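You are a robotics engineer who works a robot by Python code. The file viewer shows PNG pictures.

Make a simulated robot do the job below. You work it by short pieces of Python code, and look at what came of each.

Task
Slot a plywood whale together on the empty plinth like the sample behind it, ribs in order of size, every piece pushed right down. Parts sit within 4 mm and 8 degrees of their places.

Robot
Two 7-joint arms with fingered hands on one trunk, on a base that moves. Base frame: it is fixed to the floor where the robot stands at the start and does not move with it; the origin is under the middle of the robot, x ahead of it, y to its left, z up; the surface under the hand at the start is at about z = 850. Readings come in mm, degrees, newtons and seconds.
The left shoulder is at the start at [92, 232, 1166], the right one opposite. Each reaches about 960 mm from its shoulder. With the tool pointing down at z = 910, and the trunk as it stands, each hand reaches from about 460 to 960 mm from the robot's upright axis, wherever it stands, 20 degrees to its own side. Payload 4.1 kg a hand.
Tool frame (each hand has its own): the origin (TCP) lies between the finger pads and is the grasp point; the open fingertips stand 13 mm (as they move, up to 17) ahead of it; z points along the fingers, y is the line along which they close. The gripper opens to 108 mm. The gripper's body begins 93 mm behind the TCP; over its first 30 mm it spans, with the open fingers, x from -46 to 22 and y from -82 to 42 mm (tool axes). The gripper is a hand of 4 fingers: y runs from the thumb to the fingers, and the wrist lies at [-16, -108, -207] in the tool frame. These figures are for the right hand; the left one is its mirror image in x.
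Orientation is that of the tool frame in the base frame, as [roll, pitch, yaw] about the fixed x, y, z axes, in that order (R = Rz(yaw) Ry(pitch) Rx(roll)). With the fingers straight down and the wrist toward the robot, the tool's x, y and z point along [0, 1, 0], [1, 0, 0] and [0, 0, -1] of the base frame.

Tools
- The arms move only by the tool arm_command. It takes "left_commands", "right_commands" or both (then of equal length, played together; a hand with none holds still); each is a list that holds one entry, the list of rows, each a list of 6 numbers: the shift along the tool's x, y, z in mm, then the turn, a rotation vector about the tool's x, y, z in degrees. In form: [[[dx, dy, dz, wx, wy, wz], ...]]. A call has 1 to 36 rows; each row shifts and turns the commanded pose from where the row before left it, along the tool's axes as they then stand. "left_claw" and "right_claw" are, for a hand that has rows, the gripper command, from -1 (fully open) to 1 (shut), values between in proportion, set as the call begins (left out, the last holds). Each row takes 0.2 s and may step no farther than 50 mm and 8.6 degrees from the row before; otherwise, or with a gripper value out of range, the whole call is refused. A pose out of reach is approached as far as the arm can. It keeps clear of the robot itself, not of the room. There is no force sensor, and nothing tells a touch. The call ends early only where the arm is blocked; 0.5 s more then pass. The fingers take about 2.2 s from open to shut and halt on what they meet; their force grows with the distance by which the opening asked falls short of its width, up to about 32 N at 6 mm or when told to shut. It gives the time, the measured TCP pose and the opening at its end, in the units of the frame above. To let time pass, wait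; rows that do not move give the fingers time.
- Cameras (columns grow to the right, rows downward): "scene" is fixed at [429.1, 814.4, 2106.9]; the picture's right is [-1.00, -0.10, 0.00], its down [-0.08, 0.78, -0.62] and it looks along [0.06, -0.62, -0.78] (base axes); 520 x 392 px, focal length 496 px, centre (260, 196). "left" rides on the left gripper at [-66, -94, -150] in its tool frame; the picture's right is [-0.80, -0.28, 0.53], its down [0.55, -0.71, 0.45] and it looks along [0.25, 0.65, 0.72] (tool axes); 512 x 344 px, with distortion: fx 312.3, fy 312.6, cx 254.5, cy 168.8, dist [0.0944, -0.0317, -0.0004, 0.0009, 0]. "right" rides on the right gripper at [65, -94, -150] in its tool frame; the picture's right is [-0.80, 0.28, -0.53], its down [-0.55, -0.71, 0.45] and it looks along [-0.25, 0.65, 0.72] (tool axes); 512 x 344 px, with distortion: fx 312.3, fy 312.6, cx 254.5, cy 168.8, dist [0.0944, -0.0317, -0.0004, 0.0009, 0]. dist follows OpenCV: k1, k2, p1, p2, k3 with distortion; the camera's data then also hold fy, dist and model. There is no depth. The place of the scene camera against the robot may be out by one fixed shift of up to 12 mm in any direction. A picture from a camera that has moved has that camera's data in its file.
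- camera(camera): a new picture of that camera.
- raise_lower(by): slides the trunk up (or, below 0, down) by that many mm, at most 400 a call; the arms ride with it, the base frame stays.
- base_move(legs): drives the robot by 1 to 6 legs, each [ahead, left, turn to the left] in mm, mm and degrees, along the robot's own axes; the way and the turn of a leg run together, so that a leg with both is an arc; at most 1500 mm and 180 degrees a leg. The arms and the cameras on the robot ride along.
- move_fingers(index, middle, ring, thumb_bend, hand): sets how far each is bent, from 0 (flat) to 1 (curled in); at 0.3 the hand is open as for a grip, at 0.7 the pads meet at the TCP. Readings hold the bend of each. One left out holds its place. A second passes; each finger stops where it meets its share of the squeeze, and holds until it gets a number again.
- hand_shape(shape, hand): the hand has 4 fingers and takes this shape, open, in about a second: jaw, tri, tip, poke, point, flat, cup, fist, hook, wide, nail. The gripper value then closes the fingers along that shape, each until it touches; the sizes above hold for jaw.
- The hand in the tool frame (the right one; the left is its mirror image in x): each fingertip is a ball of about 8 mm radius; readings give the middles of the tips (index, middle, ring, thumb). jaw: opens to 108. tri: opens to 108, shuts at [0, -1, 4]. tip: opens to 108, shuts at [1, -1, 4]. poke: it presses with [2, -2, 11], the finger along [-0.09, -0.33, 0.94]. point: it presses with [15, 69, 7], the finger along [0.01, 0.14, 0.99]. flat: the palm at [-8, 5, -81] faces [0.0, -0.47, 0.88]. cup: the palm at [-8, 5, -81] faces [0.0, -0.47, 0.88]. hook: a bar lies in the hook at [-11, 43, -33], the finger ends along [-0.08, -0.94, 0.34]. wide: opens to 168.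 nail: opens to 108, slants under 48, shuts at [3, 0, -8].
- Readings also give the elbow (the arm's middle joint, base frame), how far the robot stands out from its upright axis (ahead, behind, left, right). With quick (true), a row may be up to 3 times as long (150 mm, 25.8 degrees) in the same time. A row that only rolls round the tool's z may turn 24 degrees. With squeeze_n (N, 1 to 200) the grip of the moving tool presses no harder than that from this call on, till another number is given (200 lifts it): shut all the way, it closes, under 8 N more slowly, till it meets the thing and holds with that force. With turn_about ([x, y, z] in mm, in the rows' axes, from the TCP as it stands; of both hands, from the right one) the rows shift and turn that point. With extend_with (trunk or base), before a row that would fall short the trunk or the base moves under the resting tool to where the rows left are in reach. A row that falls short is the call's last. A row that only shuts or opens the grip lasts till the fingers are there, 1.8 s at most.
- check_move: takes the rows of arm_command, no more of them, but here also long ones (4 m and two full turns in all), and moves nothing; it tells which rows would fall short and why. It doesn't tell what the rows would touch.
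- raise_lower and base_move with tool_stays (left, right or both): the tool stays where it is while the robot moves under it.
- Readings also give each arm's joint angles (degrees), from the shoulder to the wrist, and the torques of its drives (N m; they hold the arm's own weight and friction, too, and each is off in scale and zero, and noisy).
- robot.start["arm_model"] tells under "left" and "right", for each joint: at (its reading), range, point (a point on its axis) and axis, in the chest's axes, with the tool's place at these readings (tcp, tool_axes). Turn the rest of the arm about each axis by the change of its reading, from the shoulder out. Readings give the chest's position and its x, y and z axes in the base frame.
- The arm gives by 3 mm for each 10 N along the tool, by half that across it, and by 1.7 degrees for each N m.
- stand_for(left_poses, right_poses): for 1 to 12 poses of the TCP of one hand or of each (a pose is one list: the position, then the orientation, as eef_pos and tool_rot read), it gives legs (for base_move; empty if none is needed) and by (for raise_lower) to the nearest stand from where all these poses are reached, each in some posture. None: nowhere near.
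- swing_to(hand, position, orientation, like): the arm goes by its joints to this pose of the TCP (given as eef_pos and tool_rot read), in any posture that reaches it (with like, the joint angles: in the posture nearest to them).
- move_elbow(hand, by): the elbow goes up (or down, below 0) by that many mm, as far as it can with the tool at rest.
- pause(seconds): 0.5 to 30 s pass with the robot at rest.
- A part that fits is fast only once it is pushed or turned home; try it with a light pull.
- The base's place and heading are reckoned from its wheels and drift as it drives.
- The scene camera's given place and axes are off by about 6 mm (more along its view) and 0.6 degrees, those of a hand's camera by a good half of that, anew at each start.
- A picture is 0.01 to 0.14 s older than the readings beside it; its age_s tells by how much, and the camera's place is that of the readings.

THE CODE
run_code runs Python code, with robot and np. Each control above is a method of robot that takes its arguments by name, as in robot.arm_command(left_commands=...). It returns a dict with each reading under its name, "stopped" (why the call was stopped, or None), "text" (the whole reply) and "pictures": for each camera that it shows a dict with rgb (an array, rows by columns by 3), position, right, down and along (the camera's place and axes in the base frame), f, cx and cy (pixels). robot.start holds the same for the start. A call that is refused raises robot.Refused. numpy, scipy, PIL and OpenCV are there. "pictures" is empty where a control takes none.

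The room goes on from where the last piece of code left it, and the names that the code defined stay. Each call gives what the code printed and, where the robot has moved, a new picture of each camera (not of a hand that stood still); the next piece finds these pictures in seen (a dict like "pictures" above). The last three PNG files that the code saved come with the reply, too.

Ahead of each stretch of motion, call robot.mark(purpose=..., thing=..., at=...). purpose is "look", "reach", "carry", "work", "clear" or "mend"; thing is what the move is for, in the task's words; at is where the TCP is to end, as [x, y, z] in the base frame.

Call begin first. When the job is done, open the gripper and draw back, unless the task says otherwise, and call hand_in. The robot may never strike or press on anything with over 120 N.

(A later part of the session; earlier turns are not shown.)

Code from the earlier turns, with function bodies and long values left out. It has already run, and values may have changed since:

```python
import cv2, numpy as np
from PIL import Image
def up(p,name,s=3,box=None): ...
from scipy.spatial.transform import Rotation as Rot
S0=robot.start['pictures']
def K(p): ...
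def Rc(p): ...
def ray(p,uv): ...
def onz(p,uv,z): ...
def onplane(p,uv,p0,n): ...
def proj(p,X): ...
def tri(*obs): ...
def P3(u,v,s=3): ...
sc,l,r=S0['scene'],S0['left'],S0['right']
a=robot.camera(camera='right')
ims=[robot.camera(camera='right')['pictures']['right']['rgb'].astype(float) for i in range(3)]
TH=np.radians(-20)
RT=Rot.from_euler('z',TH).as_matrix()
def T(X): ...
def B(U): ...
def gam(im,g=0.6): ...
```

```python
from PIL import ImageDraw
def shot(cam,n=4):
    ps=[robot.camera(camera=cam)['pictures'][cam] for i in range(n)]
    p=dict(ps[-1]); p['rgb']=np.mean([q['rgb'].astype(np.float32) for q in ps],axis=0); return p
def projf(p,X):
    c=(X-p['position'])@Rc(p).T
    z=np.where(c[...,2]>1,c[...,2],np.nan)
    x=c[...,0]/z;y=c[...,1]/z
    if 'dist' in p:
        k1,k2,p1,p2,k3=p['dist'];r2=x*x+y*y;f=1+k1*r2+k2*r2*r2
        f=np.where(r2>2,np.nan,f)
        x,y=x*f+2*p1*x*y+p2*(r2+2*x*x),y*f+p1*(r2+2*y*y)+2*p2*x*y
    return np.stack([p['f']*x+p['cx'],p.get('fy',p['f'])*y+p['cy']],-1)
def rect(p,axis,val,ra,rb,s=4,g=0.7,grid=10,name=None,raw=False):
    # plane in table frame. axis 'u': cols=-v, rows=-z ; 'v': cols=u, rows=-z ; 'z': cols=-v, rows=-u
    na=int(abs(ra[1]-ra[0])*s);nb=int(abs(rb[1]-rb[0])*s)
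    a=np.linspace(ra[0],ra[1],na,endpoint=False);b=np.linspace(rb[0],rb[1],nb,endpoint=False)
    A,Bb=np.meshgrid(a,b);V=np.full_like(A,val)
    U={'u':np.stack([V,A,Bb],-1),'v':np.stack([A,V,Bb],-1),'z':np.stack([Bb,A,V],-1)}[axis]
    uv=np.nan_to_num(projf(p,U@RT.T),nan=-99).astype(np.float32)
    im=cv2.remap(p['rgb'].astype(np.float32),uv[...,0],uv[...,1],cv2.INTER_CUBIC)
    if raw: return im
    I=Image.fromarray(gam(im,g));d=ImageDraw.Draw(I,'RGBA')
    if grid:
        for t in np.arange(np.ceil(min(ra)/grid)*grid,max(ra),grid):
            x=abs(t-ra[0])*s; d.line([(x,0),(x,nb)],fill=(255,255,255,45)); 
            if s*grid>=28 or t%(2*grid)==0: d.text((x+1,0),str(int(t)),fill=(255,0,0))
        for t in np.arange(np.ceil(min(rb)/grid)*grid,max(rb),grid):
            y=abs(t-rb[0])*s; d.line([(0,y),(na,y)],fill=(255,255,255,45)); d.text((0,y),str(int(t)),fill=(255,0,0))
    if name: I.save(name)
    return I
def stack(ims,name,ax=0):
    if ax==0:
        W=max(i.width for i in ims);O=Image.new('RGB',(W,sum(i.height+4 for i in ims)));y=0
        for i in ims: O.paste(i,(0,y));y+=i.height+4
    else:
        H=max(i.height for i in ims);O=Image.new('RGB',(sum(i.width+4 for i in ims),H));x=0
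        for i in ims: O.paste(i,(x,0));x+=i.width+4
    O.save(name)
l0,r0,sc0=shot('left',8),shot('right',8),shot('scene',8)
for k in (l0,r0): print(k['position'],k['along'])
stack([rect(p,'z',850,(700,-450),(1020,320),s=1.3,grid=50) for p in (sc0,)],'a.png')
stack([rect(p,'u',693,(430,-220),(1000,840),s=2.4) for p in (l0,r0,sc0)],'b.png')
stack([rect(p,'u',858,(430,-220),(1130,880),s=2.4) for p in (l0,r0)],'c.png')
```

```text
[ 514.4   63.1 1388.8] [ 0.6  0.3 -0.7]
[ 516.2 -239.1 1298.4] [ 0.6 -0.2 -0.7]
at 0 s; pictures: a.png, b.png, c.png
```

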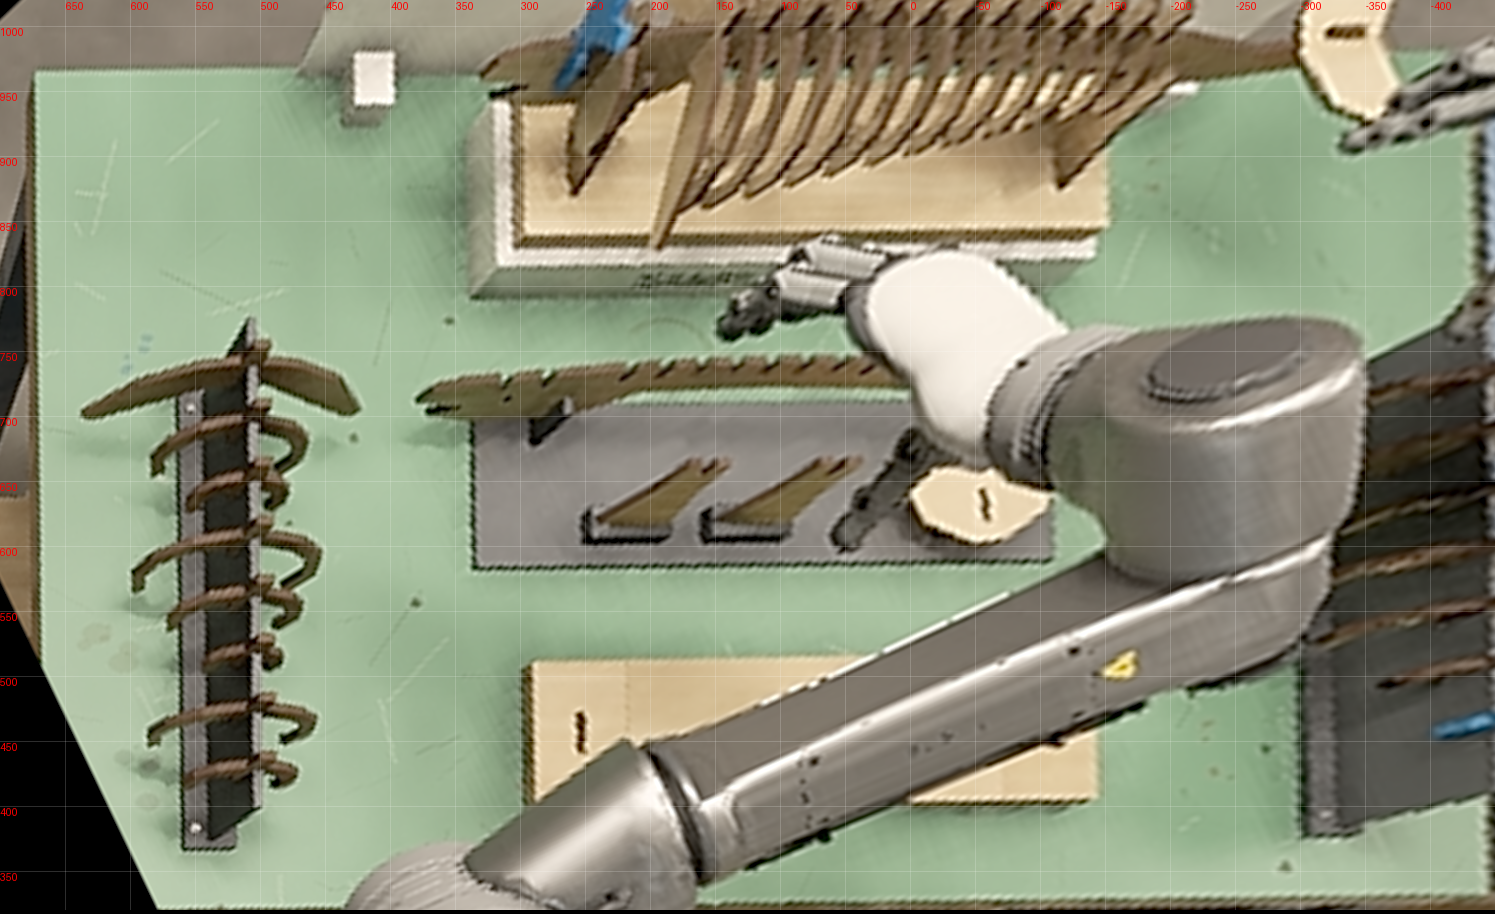

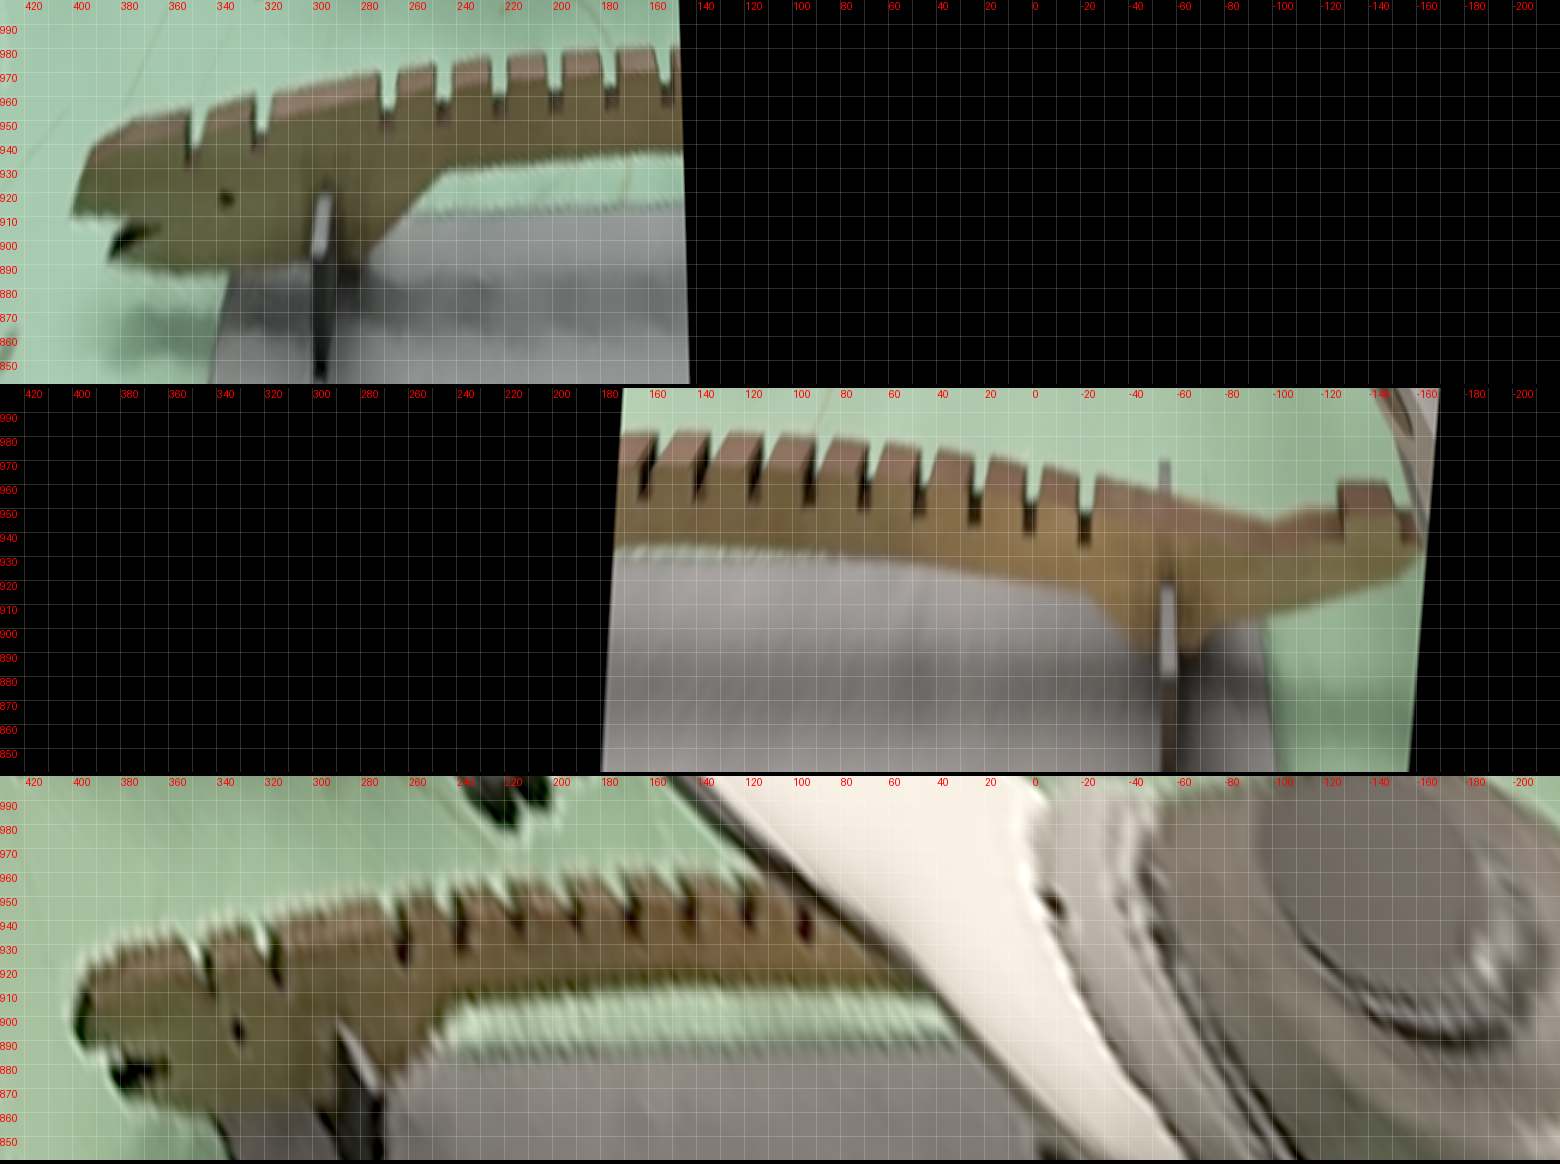

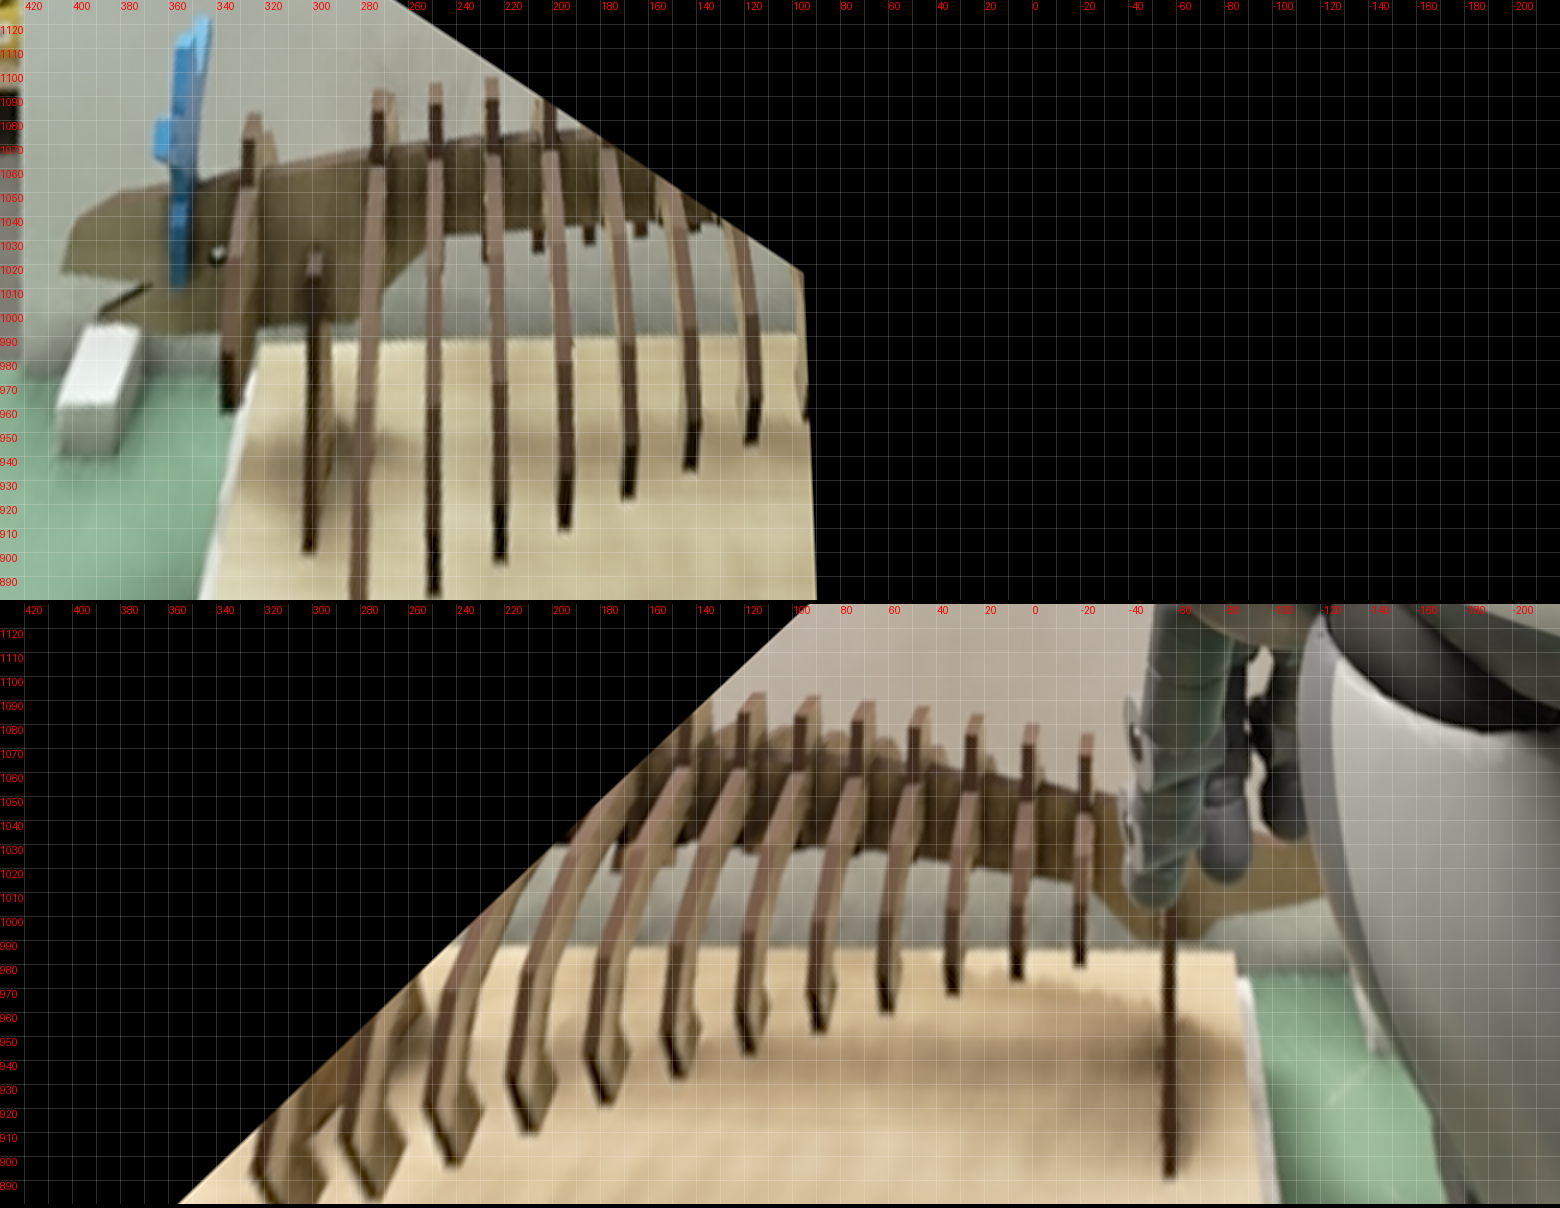

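```python
from scipy.optimize import least_squares
AM=robot.start['arm_model']
def fk(h,q):
    m=AM[h];R=np.eye(3);t=np.zeros(3);pts=[]
    for i in range(7):
        a=np.array(m['axis'][i]);p=np.array(m['point'][i])
        pts.append(R@p+t)
        Ri=Rot.from_rotvec(a/np.linalg.norm(a)*np.radians(q[i]-m['at'][i])).as_matrix()
        t=R@(p-Ri@p)+t;R=R@Ri
    return R@np.array(m['tcp'])+t,R@np.array(m['tool_axes']).T,np.array(pts)
def Rdown(phi): return Rot.from_euler('xyz',[180,0,90+phi],degrees=True).as_matrix()
def ik(h,p,R,q0=None):
    m=AM[h];rg=np.array(m['range']);q0=np.array(m['at'] if q0 is None else q0,float);mid=rg.mean(1);hw=(rg[:,1]-rg[:,0])/2
    def f(q):
        a,b,_=fk(h,q); return np.r_[a-p,300*Rot.from_matrix(b@R.T).as_rotvec(),1.5*((q-mid)/hw)**5]
    s=least_squares(f,np.clip(q0,rg[:,0]+1,rg[:,1]-1),bounds=(rg[:,0],rg[:,1]))
    return s.x,np.linalg.norm(s.fun[:6]),np.min(np.minimum(s.x-rg[:,0],rg[:,1]-s.x))
poses={'left':[(420,538,990,0),(690,538,990,0),(617,222,935,0),(460,259,935,-90),(460,209,1010,-90),(460,-55,1000,-90),(460,-55,1120,-90),(700,150,955,0),(460,110,1000,0),(460,-55,1000,0)],
       'right':[(420,-325,990,0),(690,-325,990,0),(617,128,935,0),(460,-93,935,90),(460,313,1020,90),(460,-55,1000,90),(460,-55,1120,90),(700,100,955,0),(460,60,1000,0),(460,-180,990,90),(615,-30,900,0)]}
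for (bu,bv,bth,bz) in [(0,0,20,1142),(-60,100,0,1142),(-100,100,0,1142),(-60,100,0,1250)]:
    print('stand',bu,bv,bth,bz)
    Rb=Rot.from_euler('z',bth,degrees=True).as_matrix()
    for h in poses:
        out=[]
        for u,v,z,ph in poses[h]:
            p=Rb.T@(np.array([u,v,z])-[bu,bv,bz]); q,e,mg=ik(h,p,Rb.T@Rdown(ph))
            out.append('%.0f/%.0f'%(e,mg))
        print(h,out)
def pose6(u,v,z,ph): return list(B([u,v,z]))+[180,0,70+ph]
print(robot.stand_for(left_poses=[pose6(*p) for p in poses['left']],right_poses=[pose6(*p) for p in poses['right']])['text'])
```

```text
stand 0 0 20 1142
left ['0/18', '0/57', '0/34', '0/28', '0/27', '0/33', '0/38', '0/50', '0/6', '0/21']
right ['0/2', '0/31', '0/42', '60/0', '6/0', '67/0', '32/0', '0/46', '0/14', '116/0', '0/26']
stand -60 100 0 1142
left ['0/7', '0/54', '0/30', '0/20', '0/21', '0/37', '0/42', '0/47', '0/8', '0/29']
right ['0/26', '0/5', '0/52', '9/0', '73/0', '2/0', '144/0', '0/53', '0/26', '76/0', '0/48']
stand -100 100 0 1142
left ['0/12', '0/58', '0/39', '0/28', '0/29', '0/45', '0/46', '0/49', '0/15', '0/35']
right ['0/25', '3/0', '0/53', '2/0', '93/0', '0/0', '171/0', '0/44', '0/33', '61/0', '0/52']
stand -60 100 0 1250
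left ['0/9', '0/56', '0/36', '0/23', '0/20', '0/38', '0/37', '0/48', '0/11', '0/31']
right ['0/24', '0/7', '0/46', '0/0', '64/0', '0/0', '5/0', '0/50', '0/26', '39/0', '0/38']
legs: [[75.0, 0.0, 0.0]]
by: -100.0
at 0 s; pictures: scene
```

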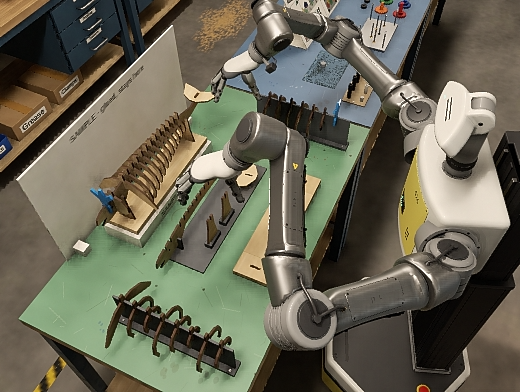

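```python
Q0={'left':AM['left']['at'],'right':[71,74.2,-31.9,99.6,76,-93.1,37.3]}
print(fk('right',Q0['right'])[:2])
for (bu,bv,bth,bz) in [(0,0,20,1142),(-100,100,0,1142),(-100,100,0,1250),(-160,100,0,1200)]:
    print('stand',bu,bv,bth,bz)
    Rb=Rot.from_euler('z',bth,degrees=True).as_matrix()
    for h in poses:
        for u,v,z,ph in poses[h]:
            p=Rb.T@(np.array([u,v,z])-[bu,bv,bz]); q,e,mg=ik(h,p,Rb.T@Rdown(ph),Q0[h])
            el=Rb@fk(h,q)[2][3]+[bu,bv,bz]
            print(h[0],(u,v,z,ph),'%.0f/%.0f'%(e,mg),q.round().astype(int),el.round().astype(int))
```

```text
(array([ 662.6, -405.8,   59.8]), array([[-0.,  1.,  0.],
       [ 1.,  0.,  0.],
       [ 0.,  0., -1.]]))
stand 0 0 20 1142
l (420, 538, 990, 0) 0/18 [ 36  83 -28 126  73 -65  33] [ -16  635 1132]
l (690, 538, 990, 0) 0/57 [ 78  52 -66  72  78 -58  19] [ 239  551 1165]
l (617, 222, 935, 0) 0/34 [ 84  42 -83 110  51 -66  76] [ 291  502 1168]
l (460, 259, 935, -90) 0/28 [ 67  54 -55 116 110 -70 -40] [ 203  574 1114]
l (460, 209, 1010, -90) 0/27 [ 75  51 -52 117 113 -72 -30] [ 236  554 1151]
l (460, -55, 1000, -90) 0/33 [ 89  21 -66 111  95 -60  -3] [ 364  376 1169]
l (460, -55, 1120, -90) 0/38 [ 97  22 -54 106 106 -69  -3] [ 362  364 1233]
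l (700, 150, 955, 0) 0/50 [ 90  27 -82  89  58 -65  70] [ 351  410 1176]
l (460, 110, 1000, 0) 0/6 [105  41 -91 138  57 -75 108] [ 300  454 1294]
l (460, -55, 1000, 0) 0/21 [117  17 -90 123  66 -75 119] [ 350  283 1327]
r (420, -325, 990, 0) 101/0 [ 33 147 -62 144 104 -20  36] [ 133 -459 1426]
r (690, -325, 990, 0) 0/23 [  4 101  -8 121  64 -60  62] [ 305 -543 1212]
r (617, 128, 935, 0) 0/23 [ 95  48 -98 121  56 -82 120] [ 536 -215 1244]
r (460, -93, 935, 90) 17/0 [ 16  61   0 144  93 -85  -7] [ 361 -473  977]
r (460, 313, 1020, 90) 0/31 [ 91  34 -72 113  78 -57  32] [ 539 -133 1205]
r (460, -55, 1000, 90) 15/0 [ 31  57  -1 144  98 -93   5] [ 425 -419  991]
r (460, -55, 1120, 90) 0/4 [ 54  82 -12 140 118 -75   7] [ 422 -470 1183]
r (700, 100, 955, 0) 0/33 [ 92  52 -94 111  57 -77 106] [ 534 -247 1233]
r (460, 60, 1000, 0) 34/0 [  83   47  -68  144   71 -115  128] [ 543 -226 1185]
r (460, -180, 990, 90) 0/3 [-35 100  42 141 121 -53 -29] [ 264 -556 1228]
r (615, -30, 900, 0) 0/9 [ 76  70 -91 135  42 -82 111] [ 494 -379 1186]
stand -100 100 0 1142
l (420, 538, 990, 0) 0/12 [  8  94  -7 132  66 -63  51] [  12  720 1174]
l (690, 538, 990, 0) 0/58 [ 73  67 -67  79  74 -57  32] [ 245  619 1176]
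l (617, 222, 935, 0) 0/39 [ 82  51 -84 105  52 -68  82] [ 321  523 1176]
l (460, 259, 935, -90) 0/28 [ 60  63 -50 116 104 -66 -29] [ 243  618 1110]
l (460, 209, 1010, -90) 0/29 [ 71  60 -51 115 107 -69 -21] [ 275  588 1153]
l (460, -55, 1000, -90) 0/45 [ 86  28 -65  99  92 -61  -2] [ 369  377 1164]
l (460, -55, 1120, -90) 0/46 [ 96  29 -58  94 103 -69  -3] [ 363  365 1236]
l (700, 150, 955, 0) 0/49 [ 87  35 -82  80  59 -66  72] [ 361  420 1173]
l (460, 110, 1000, 0) 0/15 [104  46 -95 129  61 -77 112] [ 326  457 1296]
l (460, -55, 1000, 0) 0/35 [113  22 -95 109  70 -76 116] [ 340  288 1313]
r (420, -325, 990, 0) 0/11 [ 11  92  -8 133  65 -66  53] [  20 -519 1162]
r (690, -325, 990, 0) 0/58 [ 73  67 -68  80  73 -57  34] [ 247 -415 1177]
r (617, 128, 935, 0) 0/44 [ 90  32 -89  94  55 -71  91] [ 365 -196 1189]
r (460, -93, 935, 90) 0/29 [ 57  66 -47 115 107 -68 -34] [ 224 -432 1110]
r (460, 313, 1020, 90) 0/43 [ 91  20 -65  91  93 -61  -2] [ 370 -119 1181]
r (460, -55, 1000, 90) 0/29 [ 66  64 -47 115 110 -70 -27] [ 249 -414 1145]
r (460, -55, 1120, 90) 0/35 [ 79  65 -45 109 120 -78 -24] [ 257 -401 1211]
r (700, 100, 955, 0) 0/48 [ 89  29 -83  75  59 -67  74] [ 368 -176 1174]
r (460, 60, 1000, 0) 0/12 [102  51 -94 132  59 -77 110] [ 315 -287 1289]
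r (460, -180, 990, 90) 0/35 [ 56  74 -39 109 118 -77 -44] [ 185 -462 1143]
r (615, -30, 900, 0) 0/39 [ 77  50 -83 105  48 -68  82] [ 317 -329 1146]
stand -100 100 0 1250
l (420, 538, 990, 0) 0/14 [  5  84 -17 130  49 -59  53] [  11  719 1203]
l (690, 538, 990, 0) 0/63 [ 60  62 -62  77  65 -52  34] [ 244  615 1212]
l (617, 222, 935, 0) 0/44 [ 68  45 -80 100  39 -67  82] [ 316  517 1188]
l (460, 259, 935, -90) 0/31 [ 51  58 -55 113  95 -61 -34] [ 234  611 1159]
l (460, 209, 1010, -90) 0/28 [ 62  57 -56 116  97 -62 -24] [ 267  590 1202]
l (460, -55, 1000, -90) 0/46 [ 76  25 -70  98  82 -56  -4] [ 362  378 1199]
l (460, -55, 1120, -90) 0/45 [ 87  28 -64  99  93 -61  -2] [ 369  376 1279]
l (700, 150, 955, 0) 0/51 [ 74  29 -78  75  46 -64  72] [ 355  412 1189]
l (460, 110, 1000, 0) 0/17 [ 89  41 -97 127  45 -81 114] [ 350  456 1298]
l (460, -55, 1000, 0) 0/36 [ 99  17 -97 107  55 -79 119] [ 365  286 1317]
r (420, -325, 990, 0) 0/13 [  6  82 -18 131  47 -62  54] [  17 -515 1194]
r (690, -325, 990, 0) 0/63 [ 61  62 -62  78  63 -52  36] [ 246 -412 1213]
r (617, 128, 935, 0) 0/44 [ 76  27 -86  89  42 -71  90] [ 359 -191 1194]
r (460, -93, 935, 90) 0/32 [ 49  61 -51 112  98 -62 -39] [ 215 -425 1160]
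r (460, 313, 1020, 90) 0/41 [ 82  18 -71  91  84 -55  -3] [ 368 -122 1222]
r (460, -55, 1000, 90) 0/29 [ 57  61 -52 115 100 -64 -31] [ 240 -413 1195]
r (460, -55, 1120, 90) 0/29 [ 67  64 -47 115 111 -71 -27] [ 250 -413 1259]
r (700, 100, 955, 0) 0/46 [ 76  23 -79  70  46 -65  73] [ 361 -168 1190]
r (460, 60, 1000, 0) 0/15 [ 86  45 -96 129  43 -81 112] [ 338 -287 1292]
r (460, -180, 990, 90) 0/35 [ 46  69 -41 109 109 -70 -48] [ 178 -460 1194]
r (615, -30, 900, 0) 0/46 [ 63  44 -78  98  35 -66  80] [ 305 -318 1156]
stand -160 100 0 1200
l (420, 538, 990, 0) 0/21 [ 25  85 -28 123  58 -62  50] [   7  711 1178]
l (690, 538, 990, 0) 0/55 [ 70  53 -61  57  72 -55  20] [ 238  557 1185]
l (617, 222, 935, 0) 0/51 [ 74  42 -79  88  48 -64  73] [ 276  488 1169]
l (460, 259, 935, -90) 0/43 [ 59  55 -53 101 102 -67 -39] [ 209  583 1135]
l (460, 209, 1010, -90) 0/42 [ 69  53 -54 102 104 -68 -31] [ 236  560 1178]
l (460, -55, 1000, -90) 0/45 [ 81  22 -64  85  92 -61 -15] [ 308  352 1179]
l (460, -55, 1120, -90) 0/47 [ 91  24 -59  82 100 -68 -14] [ 309  345 1254]
l (700, 150, 955, 0) 0/46 [ 80  23 -74  56  54 -61  58] [ 307  357 1167]
l (460, 110, 1000, 0) 0/26 [ 94  42 -93 118  53 -76 105] [ 287  454 1283]
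l (460, -55, 1000, 0) 0/40 [102  19 -95  98  61 -75 109] [ 302  289 1294]
r (420, -325, 990, 0) 0/20 [ 26  84 -29 124  57 -64  51] [  13 -508 1175]
r (690, -325, 990, 0) 0/56 [ 71  53 -62  58  71 -55  23] [ 239 -355 1186]
r (617, 128, 935, 0) 0/47 [ 81  24 -83  76  50 -67  79] [ 307 -163 1173]
r (460, -93, 935, 90) 0/44 [ 57  57 -51 100 104 -68 -43] [ 194 -398 1137]
r (460, 313, 1020, 90) 0/38 [ 87  15 -65  77  93 -61 -15] [ 309  -94 1200]
r (460, -55, 1000, 90) 0/42 [ 65  57 -52 102 106 -70 -36] [ 215 -384 1172]
r (460, -55, 1120, 90) 0/38 [ 77  60 -50  99 116 -77 -33] [ 222 -378 1242]
r (700, 100, 955, 0) 0/39 [ 83  16 -76  49  56 -60  59] [ 307 -107 1171]
r (460, 60, 1000, 0) 0/23 [ 91  47 -92 121  52 -75 103] [ 276 -283 1277]
r (460, -180, 990, 90) 0/39 [ 58  66 -46  96 113 -76 -51] [ 165 -432 1175]
r (615, -30, 900, 0) 0/52 [ 70  41 -77  87  44 -63  72] [ 269 -290 1139]
at 0 s; pictures: none, as the robot has not moved
```

```python
LOG=[]
def keep(res):
    global ST
    ST=res; LOG.append({k:v for k,v in res.items() if k not in('pictures','text')}); return res
def pose(h,res=None):
    res=res or ST
    return np.array(res[h+'_eef_pos'],float),Rot.from_euler('xyz',res[h+'_tool_rot'],degrees=True).as_matrix()
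def show(h):
    p,R=pose(h); Rt=RT.T@R
    ph=np.degrees(np.arctan2(Rt[1,1],Rt[0,1]))
    print(h,'T',np.round(T(p),2).tolist(),'phi %.2f'%ph,'zaxis',np.round(Rt[:,2],4).tolist(),'w',ST[h+'_grip_width'],'q',ST[h+'_joint angles'],'stop',ST.get('stopped'))
robot.mark(purpose='reach',thing='stands of the whale',at=B([467,227,1238]).tolist())
res=keep(robot.base_move(legs=[[-118,122,-20]]))
print(res['text']); show('left');show('right')
l1,r1,sc1=shot('left',6),shot('right',6),shot('scene',6)
up(gam(l1['rgb'],.8),'a.png',3);up(gam(r1['rgb'],.8),'b.png',3);up(gam(sc1['rgb'],.8),'c.png',3)
```

```text
time: 2.1
left_eef_pos: [520.7, 51.6, 1237.1]
left_tool_rot: [-179.8, -0.1, 69.9]
left_grip_width: 107.3
left_shape: jaw
left_bend: [0.3, 0.3, 0.3, 0.3]
left_fingertips: [[-10.0, 61.5, 3.4], [10.2, 60.5, 4.5], [28.5, 62.3, 0.2], [7.8, -60.7, 1.6]]
left_joint angles: [95.8, 56.4, -49.0, 114.6, 79.9, -104.1, 75.3]
left_joint torques: [21.85, 5.85, 7.31, -2.2, -1.35, 0.47, -0.2]
left_elbow: [430.0, 409.6, 1283.1]
right_eef_pos: [374.9, -353.8, 1149.1]
right_tool_rot: [-179.8, -0.1, 69.8]
right_grip_width: 107.9
right_shape: jaw
right_bend: [0.3, 0.3, 0.3, 0.3]
right_fingertips: [[8.9, 60.9, 4.1], [-10.3, 62.5, 3.2], [-28.1, 61.9, 0.3], [-7.0, -61.9, 2.1]]
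right_joint angles: [71.0, 74.1, -31.9, 99.4, -104.1, 93.1, -142.8]
right_joint torques: [14.59, 9.1, 11.78, -1.06, 0.24, -0.88, 0.08]
right_elbow: [10.9, -481.5, 1206.2]
trunk travel left (down, up): [-650.0, 290.0]
robot x, y, heading: [-89.4, 142.5, -20.0]
stands out: [692.0, 289.0, 505.0, 628.0]
chest position: [-88.1, 140.6, 1143.2]
chest axes: [[0.9386, -0.345, -0.0046], [0.345, 0.9386, 0.0009], [0.0041, -0.0024, 1.0]]
left T [471.65, 226.58, 1237.1] phi -0.10 zaxis [-0.0035, 0.0018, -1.0] w 107.3 q [95.8, 56.4, -49.0, 114.6, 79.9, -104.1, 75.3] stop None
right T [473.3, -204.24, 1149.1] phi -0.20 zaxis [-0.0035, 0.0018, -1.0] w 107.9 q [71.0, 74.1, -31.9, 99.4, -104.1, 93.1, -142.8] stop None
at 2 s; pictures: scene, right, left, a.png, b.png, c.png
```

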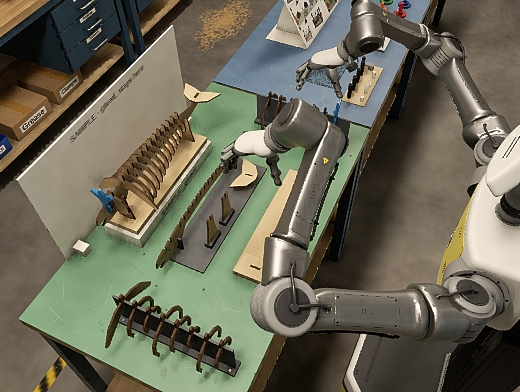

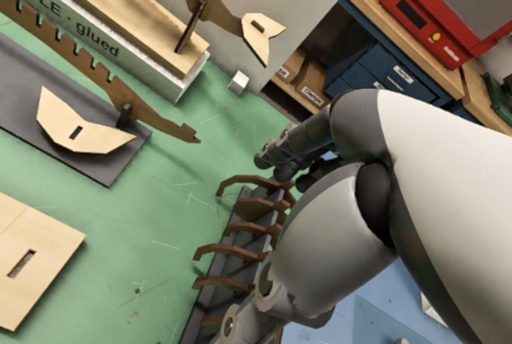

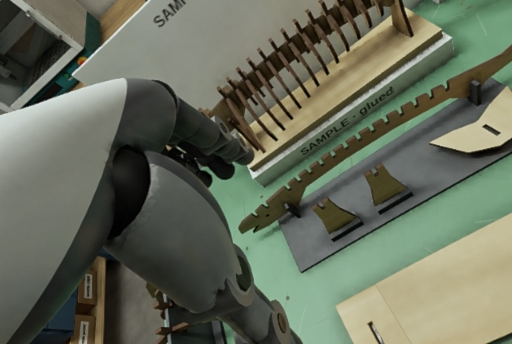

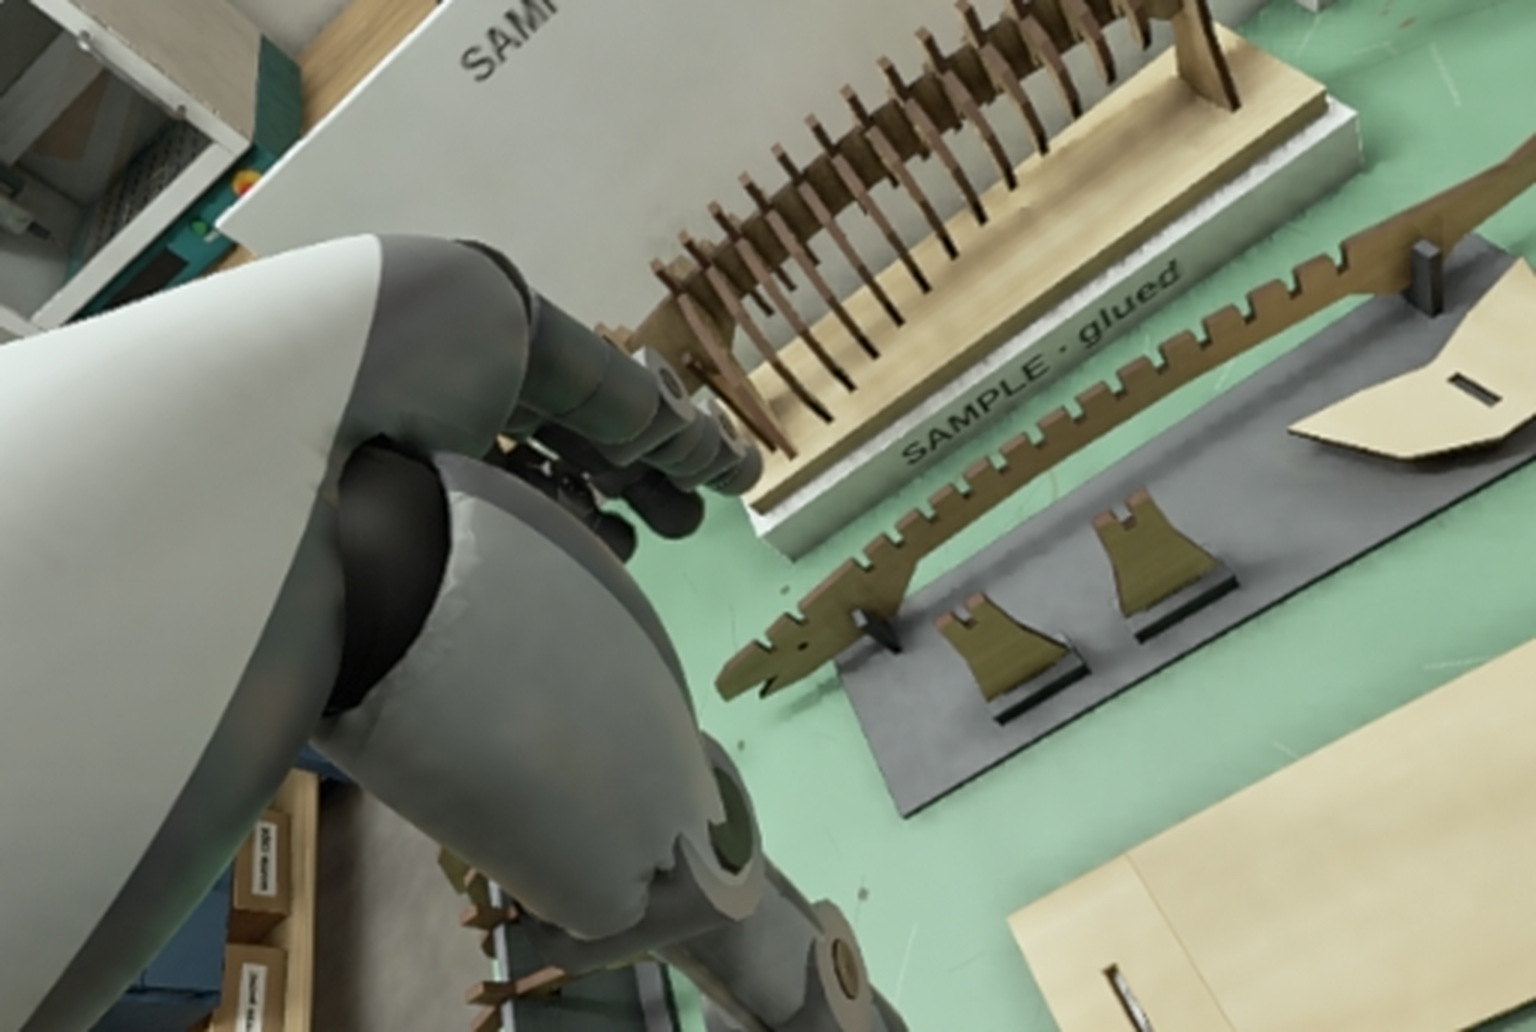

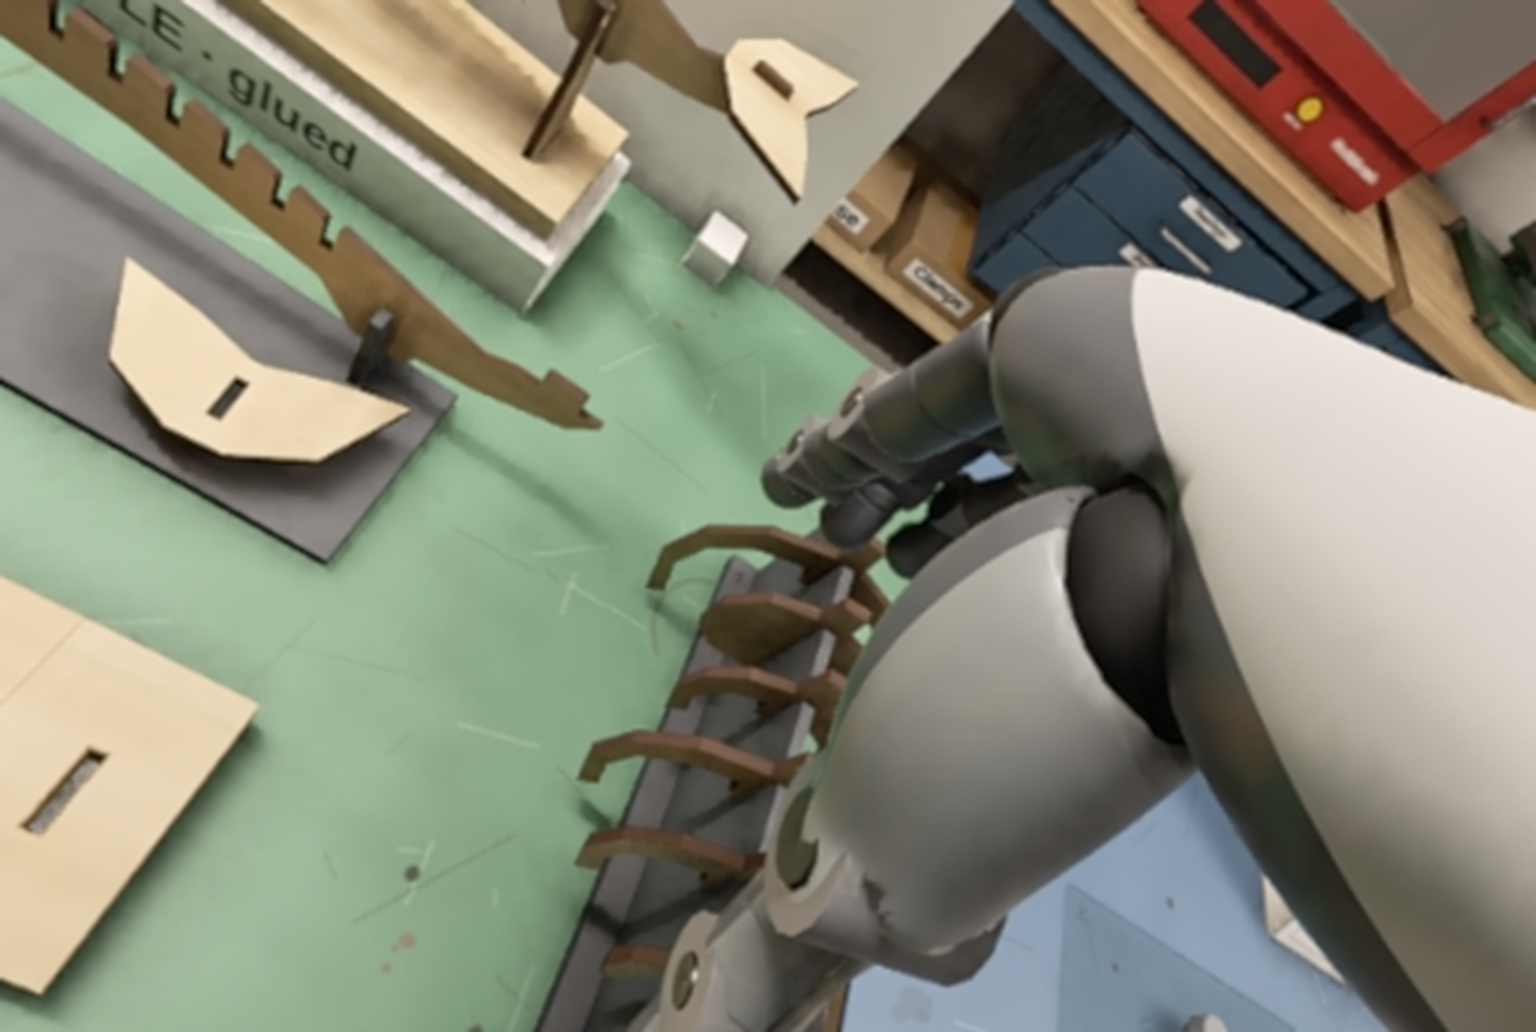

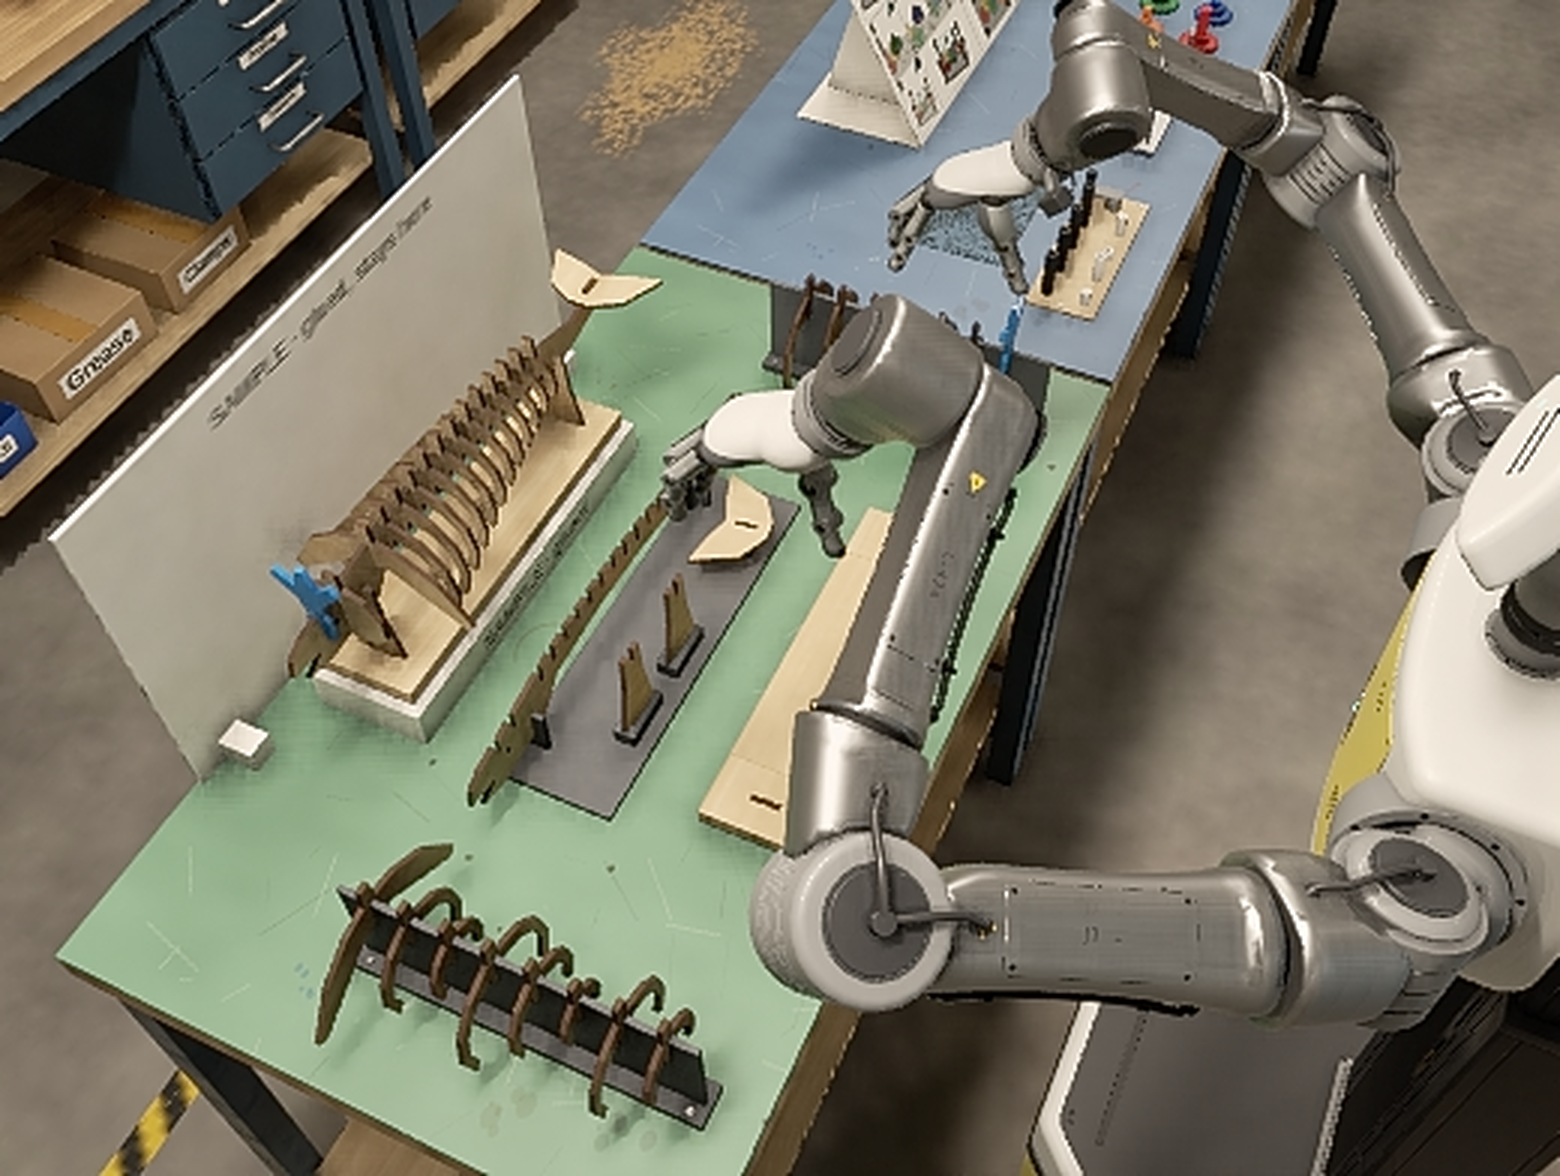

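```python
def triT(*obs):
    X,e=tri(*[(p,P3(*uv)) for p,uv in obs]); return T(X).round(1),e.round(1)
print('mat NL',triT((l0,(1145,803)),(l1,(905,818))))
print('mat FL',triT((l0,(1098,606)),(l1,(834,663))))
print('plinth FL',triT((l0,(1264,967)),(l1,(1007,918))))
print('stand top L far',triT((l0,(1302,627)),(l1,(935,620))))
print('stand top R far',triT((l0,(1385,612)),(l1,(981,592))))
print('holder NL bottom',triT((l0,(1307,745)),(l1,(1000,726))))
print('riser NL bot',triT((l0,(1072,473)),(l1,(793,561))))
print('riser NR bot',triT((r0,(617,757)),(r1,(527,311))),triT((l1,(1363,166)),(r1,(527,311))))
print('fluke L tip',triT((r0,(155,703)),(r1,(127,257))),triT((l1,(1288,431)),(r1,(127,257))))
print('fluke R tip',triT((r0,(411,939)),(r1,(410,411))))
print('fluke notch',triT((r0,(243,861)),(r1,(253,361))),triT((l1,(1433,361)),(r1,(253,361))))
print('spine slot12 ',triT((r0,(383,730)),(r1,(326,245))),triT((l1,(1343,270)),(r1,(326,245))))
stack([rect(p,'z',862,(380,-220),(740,380),s=2.,grid=20) for p in (l1,r1)],'a.png')
stack([rect(p,'u',622,(290,60),(980,840),s=4) for p in (l0,l1)],'b.png')
```

```text
mat NL (array([595.6, 341.4, 840.9]), array([1.3, 1.3]))
mat FL (array([706.4, 341.7, 852.9]), array([1.3, 1.3]))
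plinth FL (array([514.6, 302.1, 867.7]), array([1.4, 1.4]))
stand top L far (array([625.9, 243.5, 968.3]), array([1.2, 1.2]))
stand top R far (array([624.9, 215.6, 970.3]), array([1.6, 1.6]))
holder NL bottom (array([610.6, 260. , 854.5]), array([2., 2.]))
riser NL bot (array([802.8, 342.1, 849.2]), array([1.6, 1.6]))
riser NR bot (array([ 800.2, -101. ,  856.2]), array([0.4, 0.4])) (array([ 813.4, -100.6,  845.1]), array([1.7, 1.7]))
fluke L tip (array([661. ,  41.8, 883.1]), array([0.2, 0.2])) (array([663.1,  43.2, 880.3]), array([0.2, 0.2]))
fluke R tip (array([672.6, -89.3, 882.3]), array([0.1, 0.1]))
fluke notch (array([648.2, -24.7, 884.6]), array([0.7, 0.7])) (array([649.8, -24.5, 885.9]), array([2.4, 2.4]))
spine slot12  (array([700.8, -20.5, 920.2]), array([1., 1.])) (array([703.4, -19.3, 919.4]), array([1.8, 1.8]))
at 2 s; pictures: a.png, b.png
```

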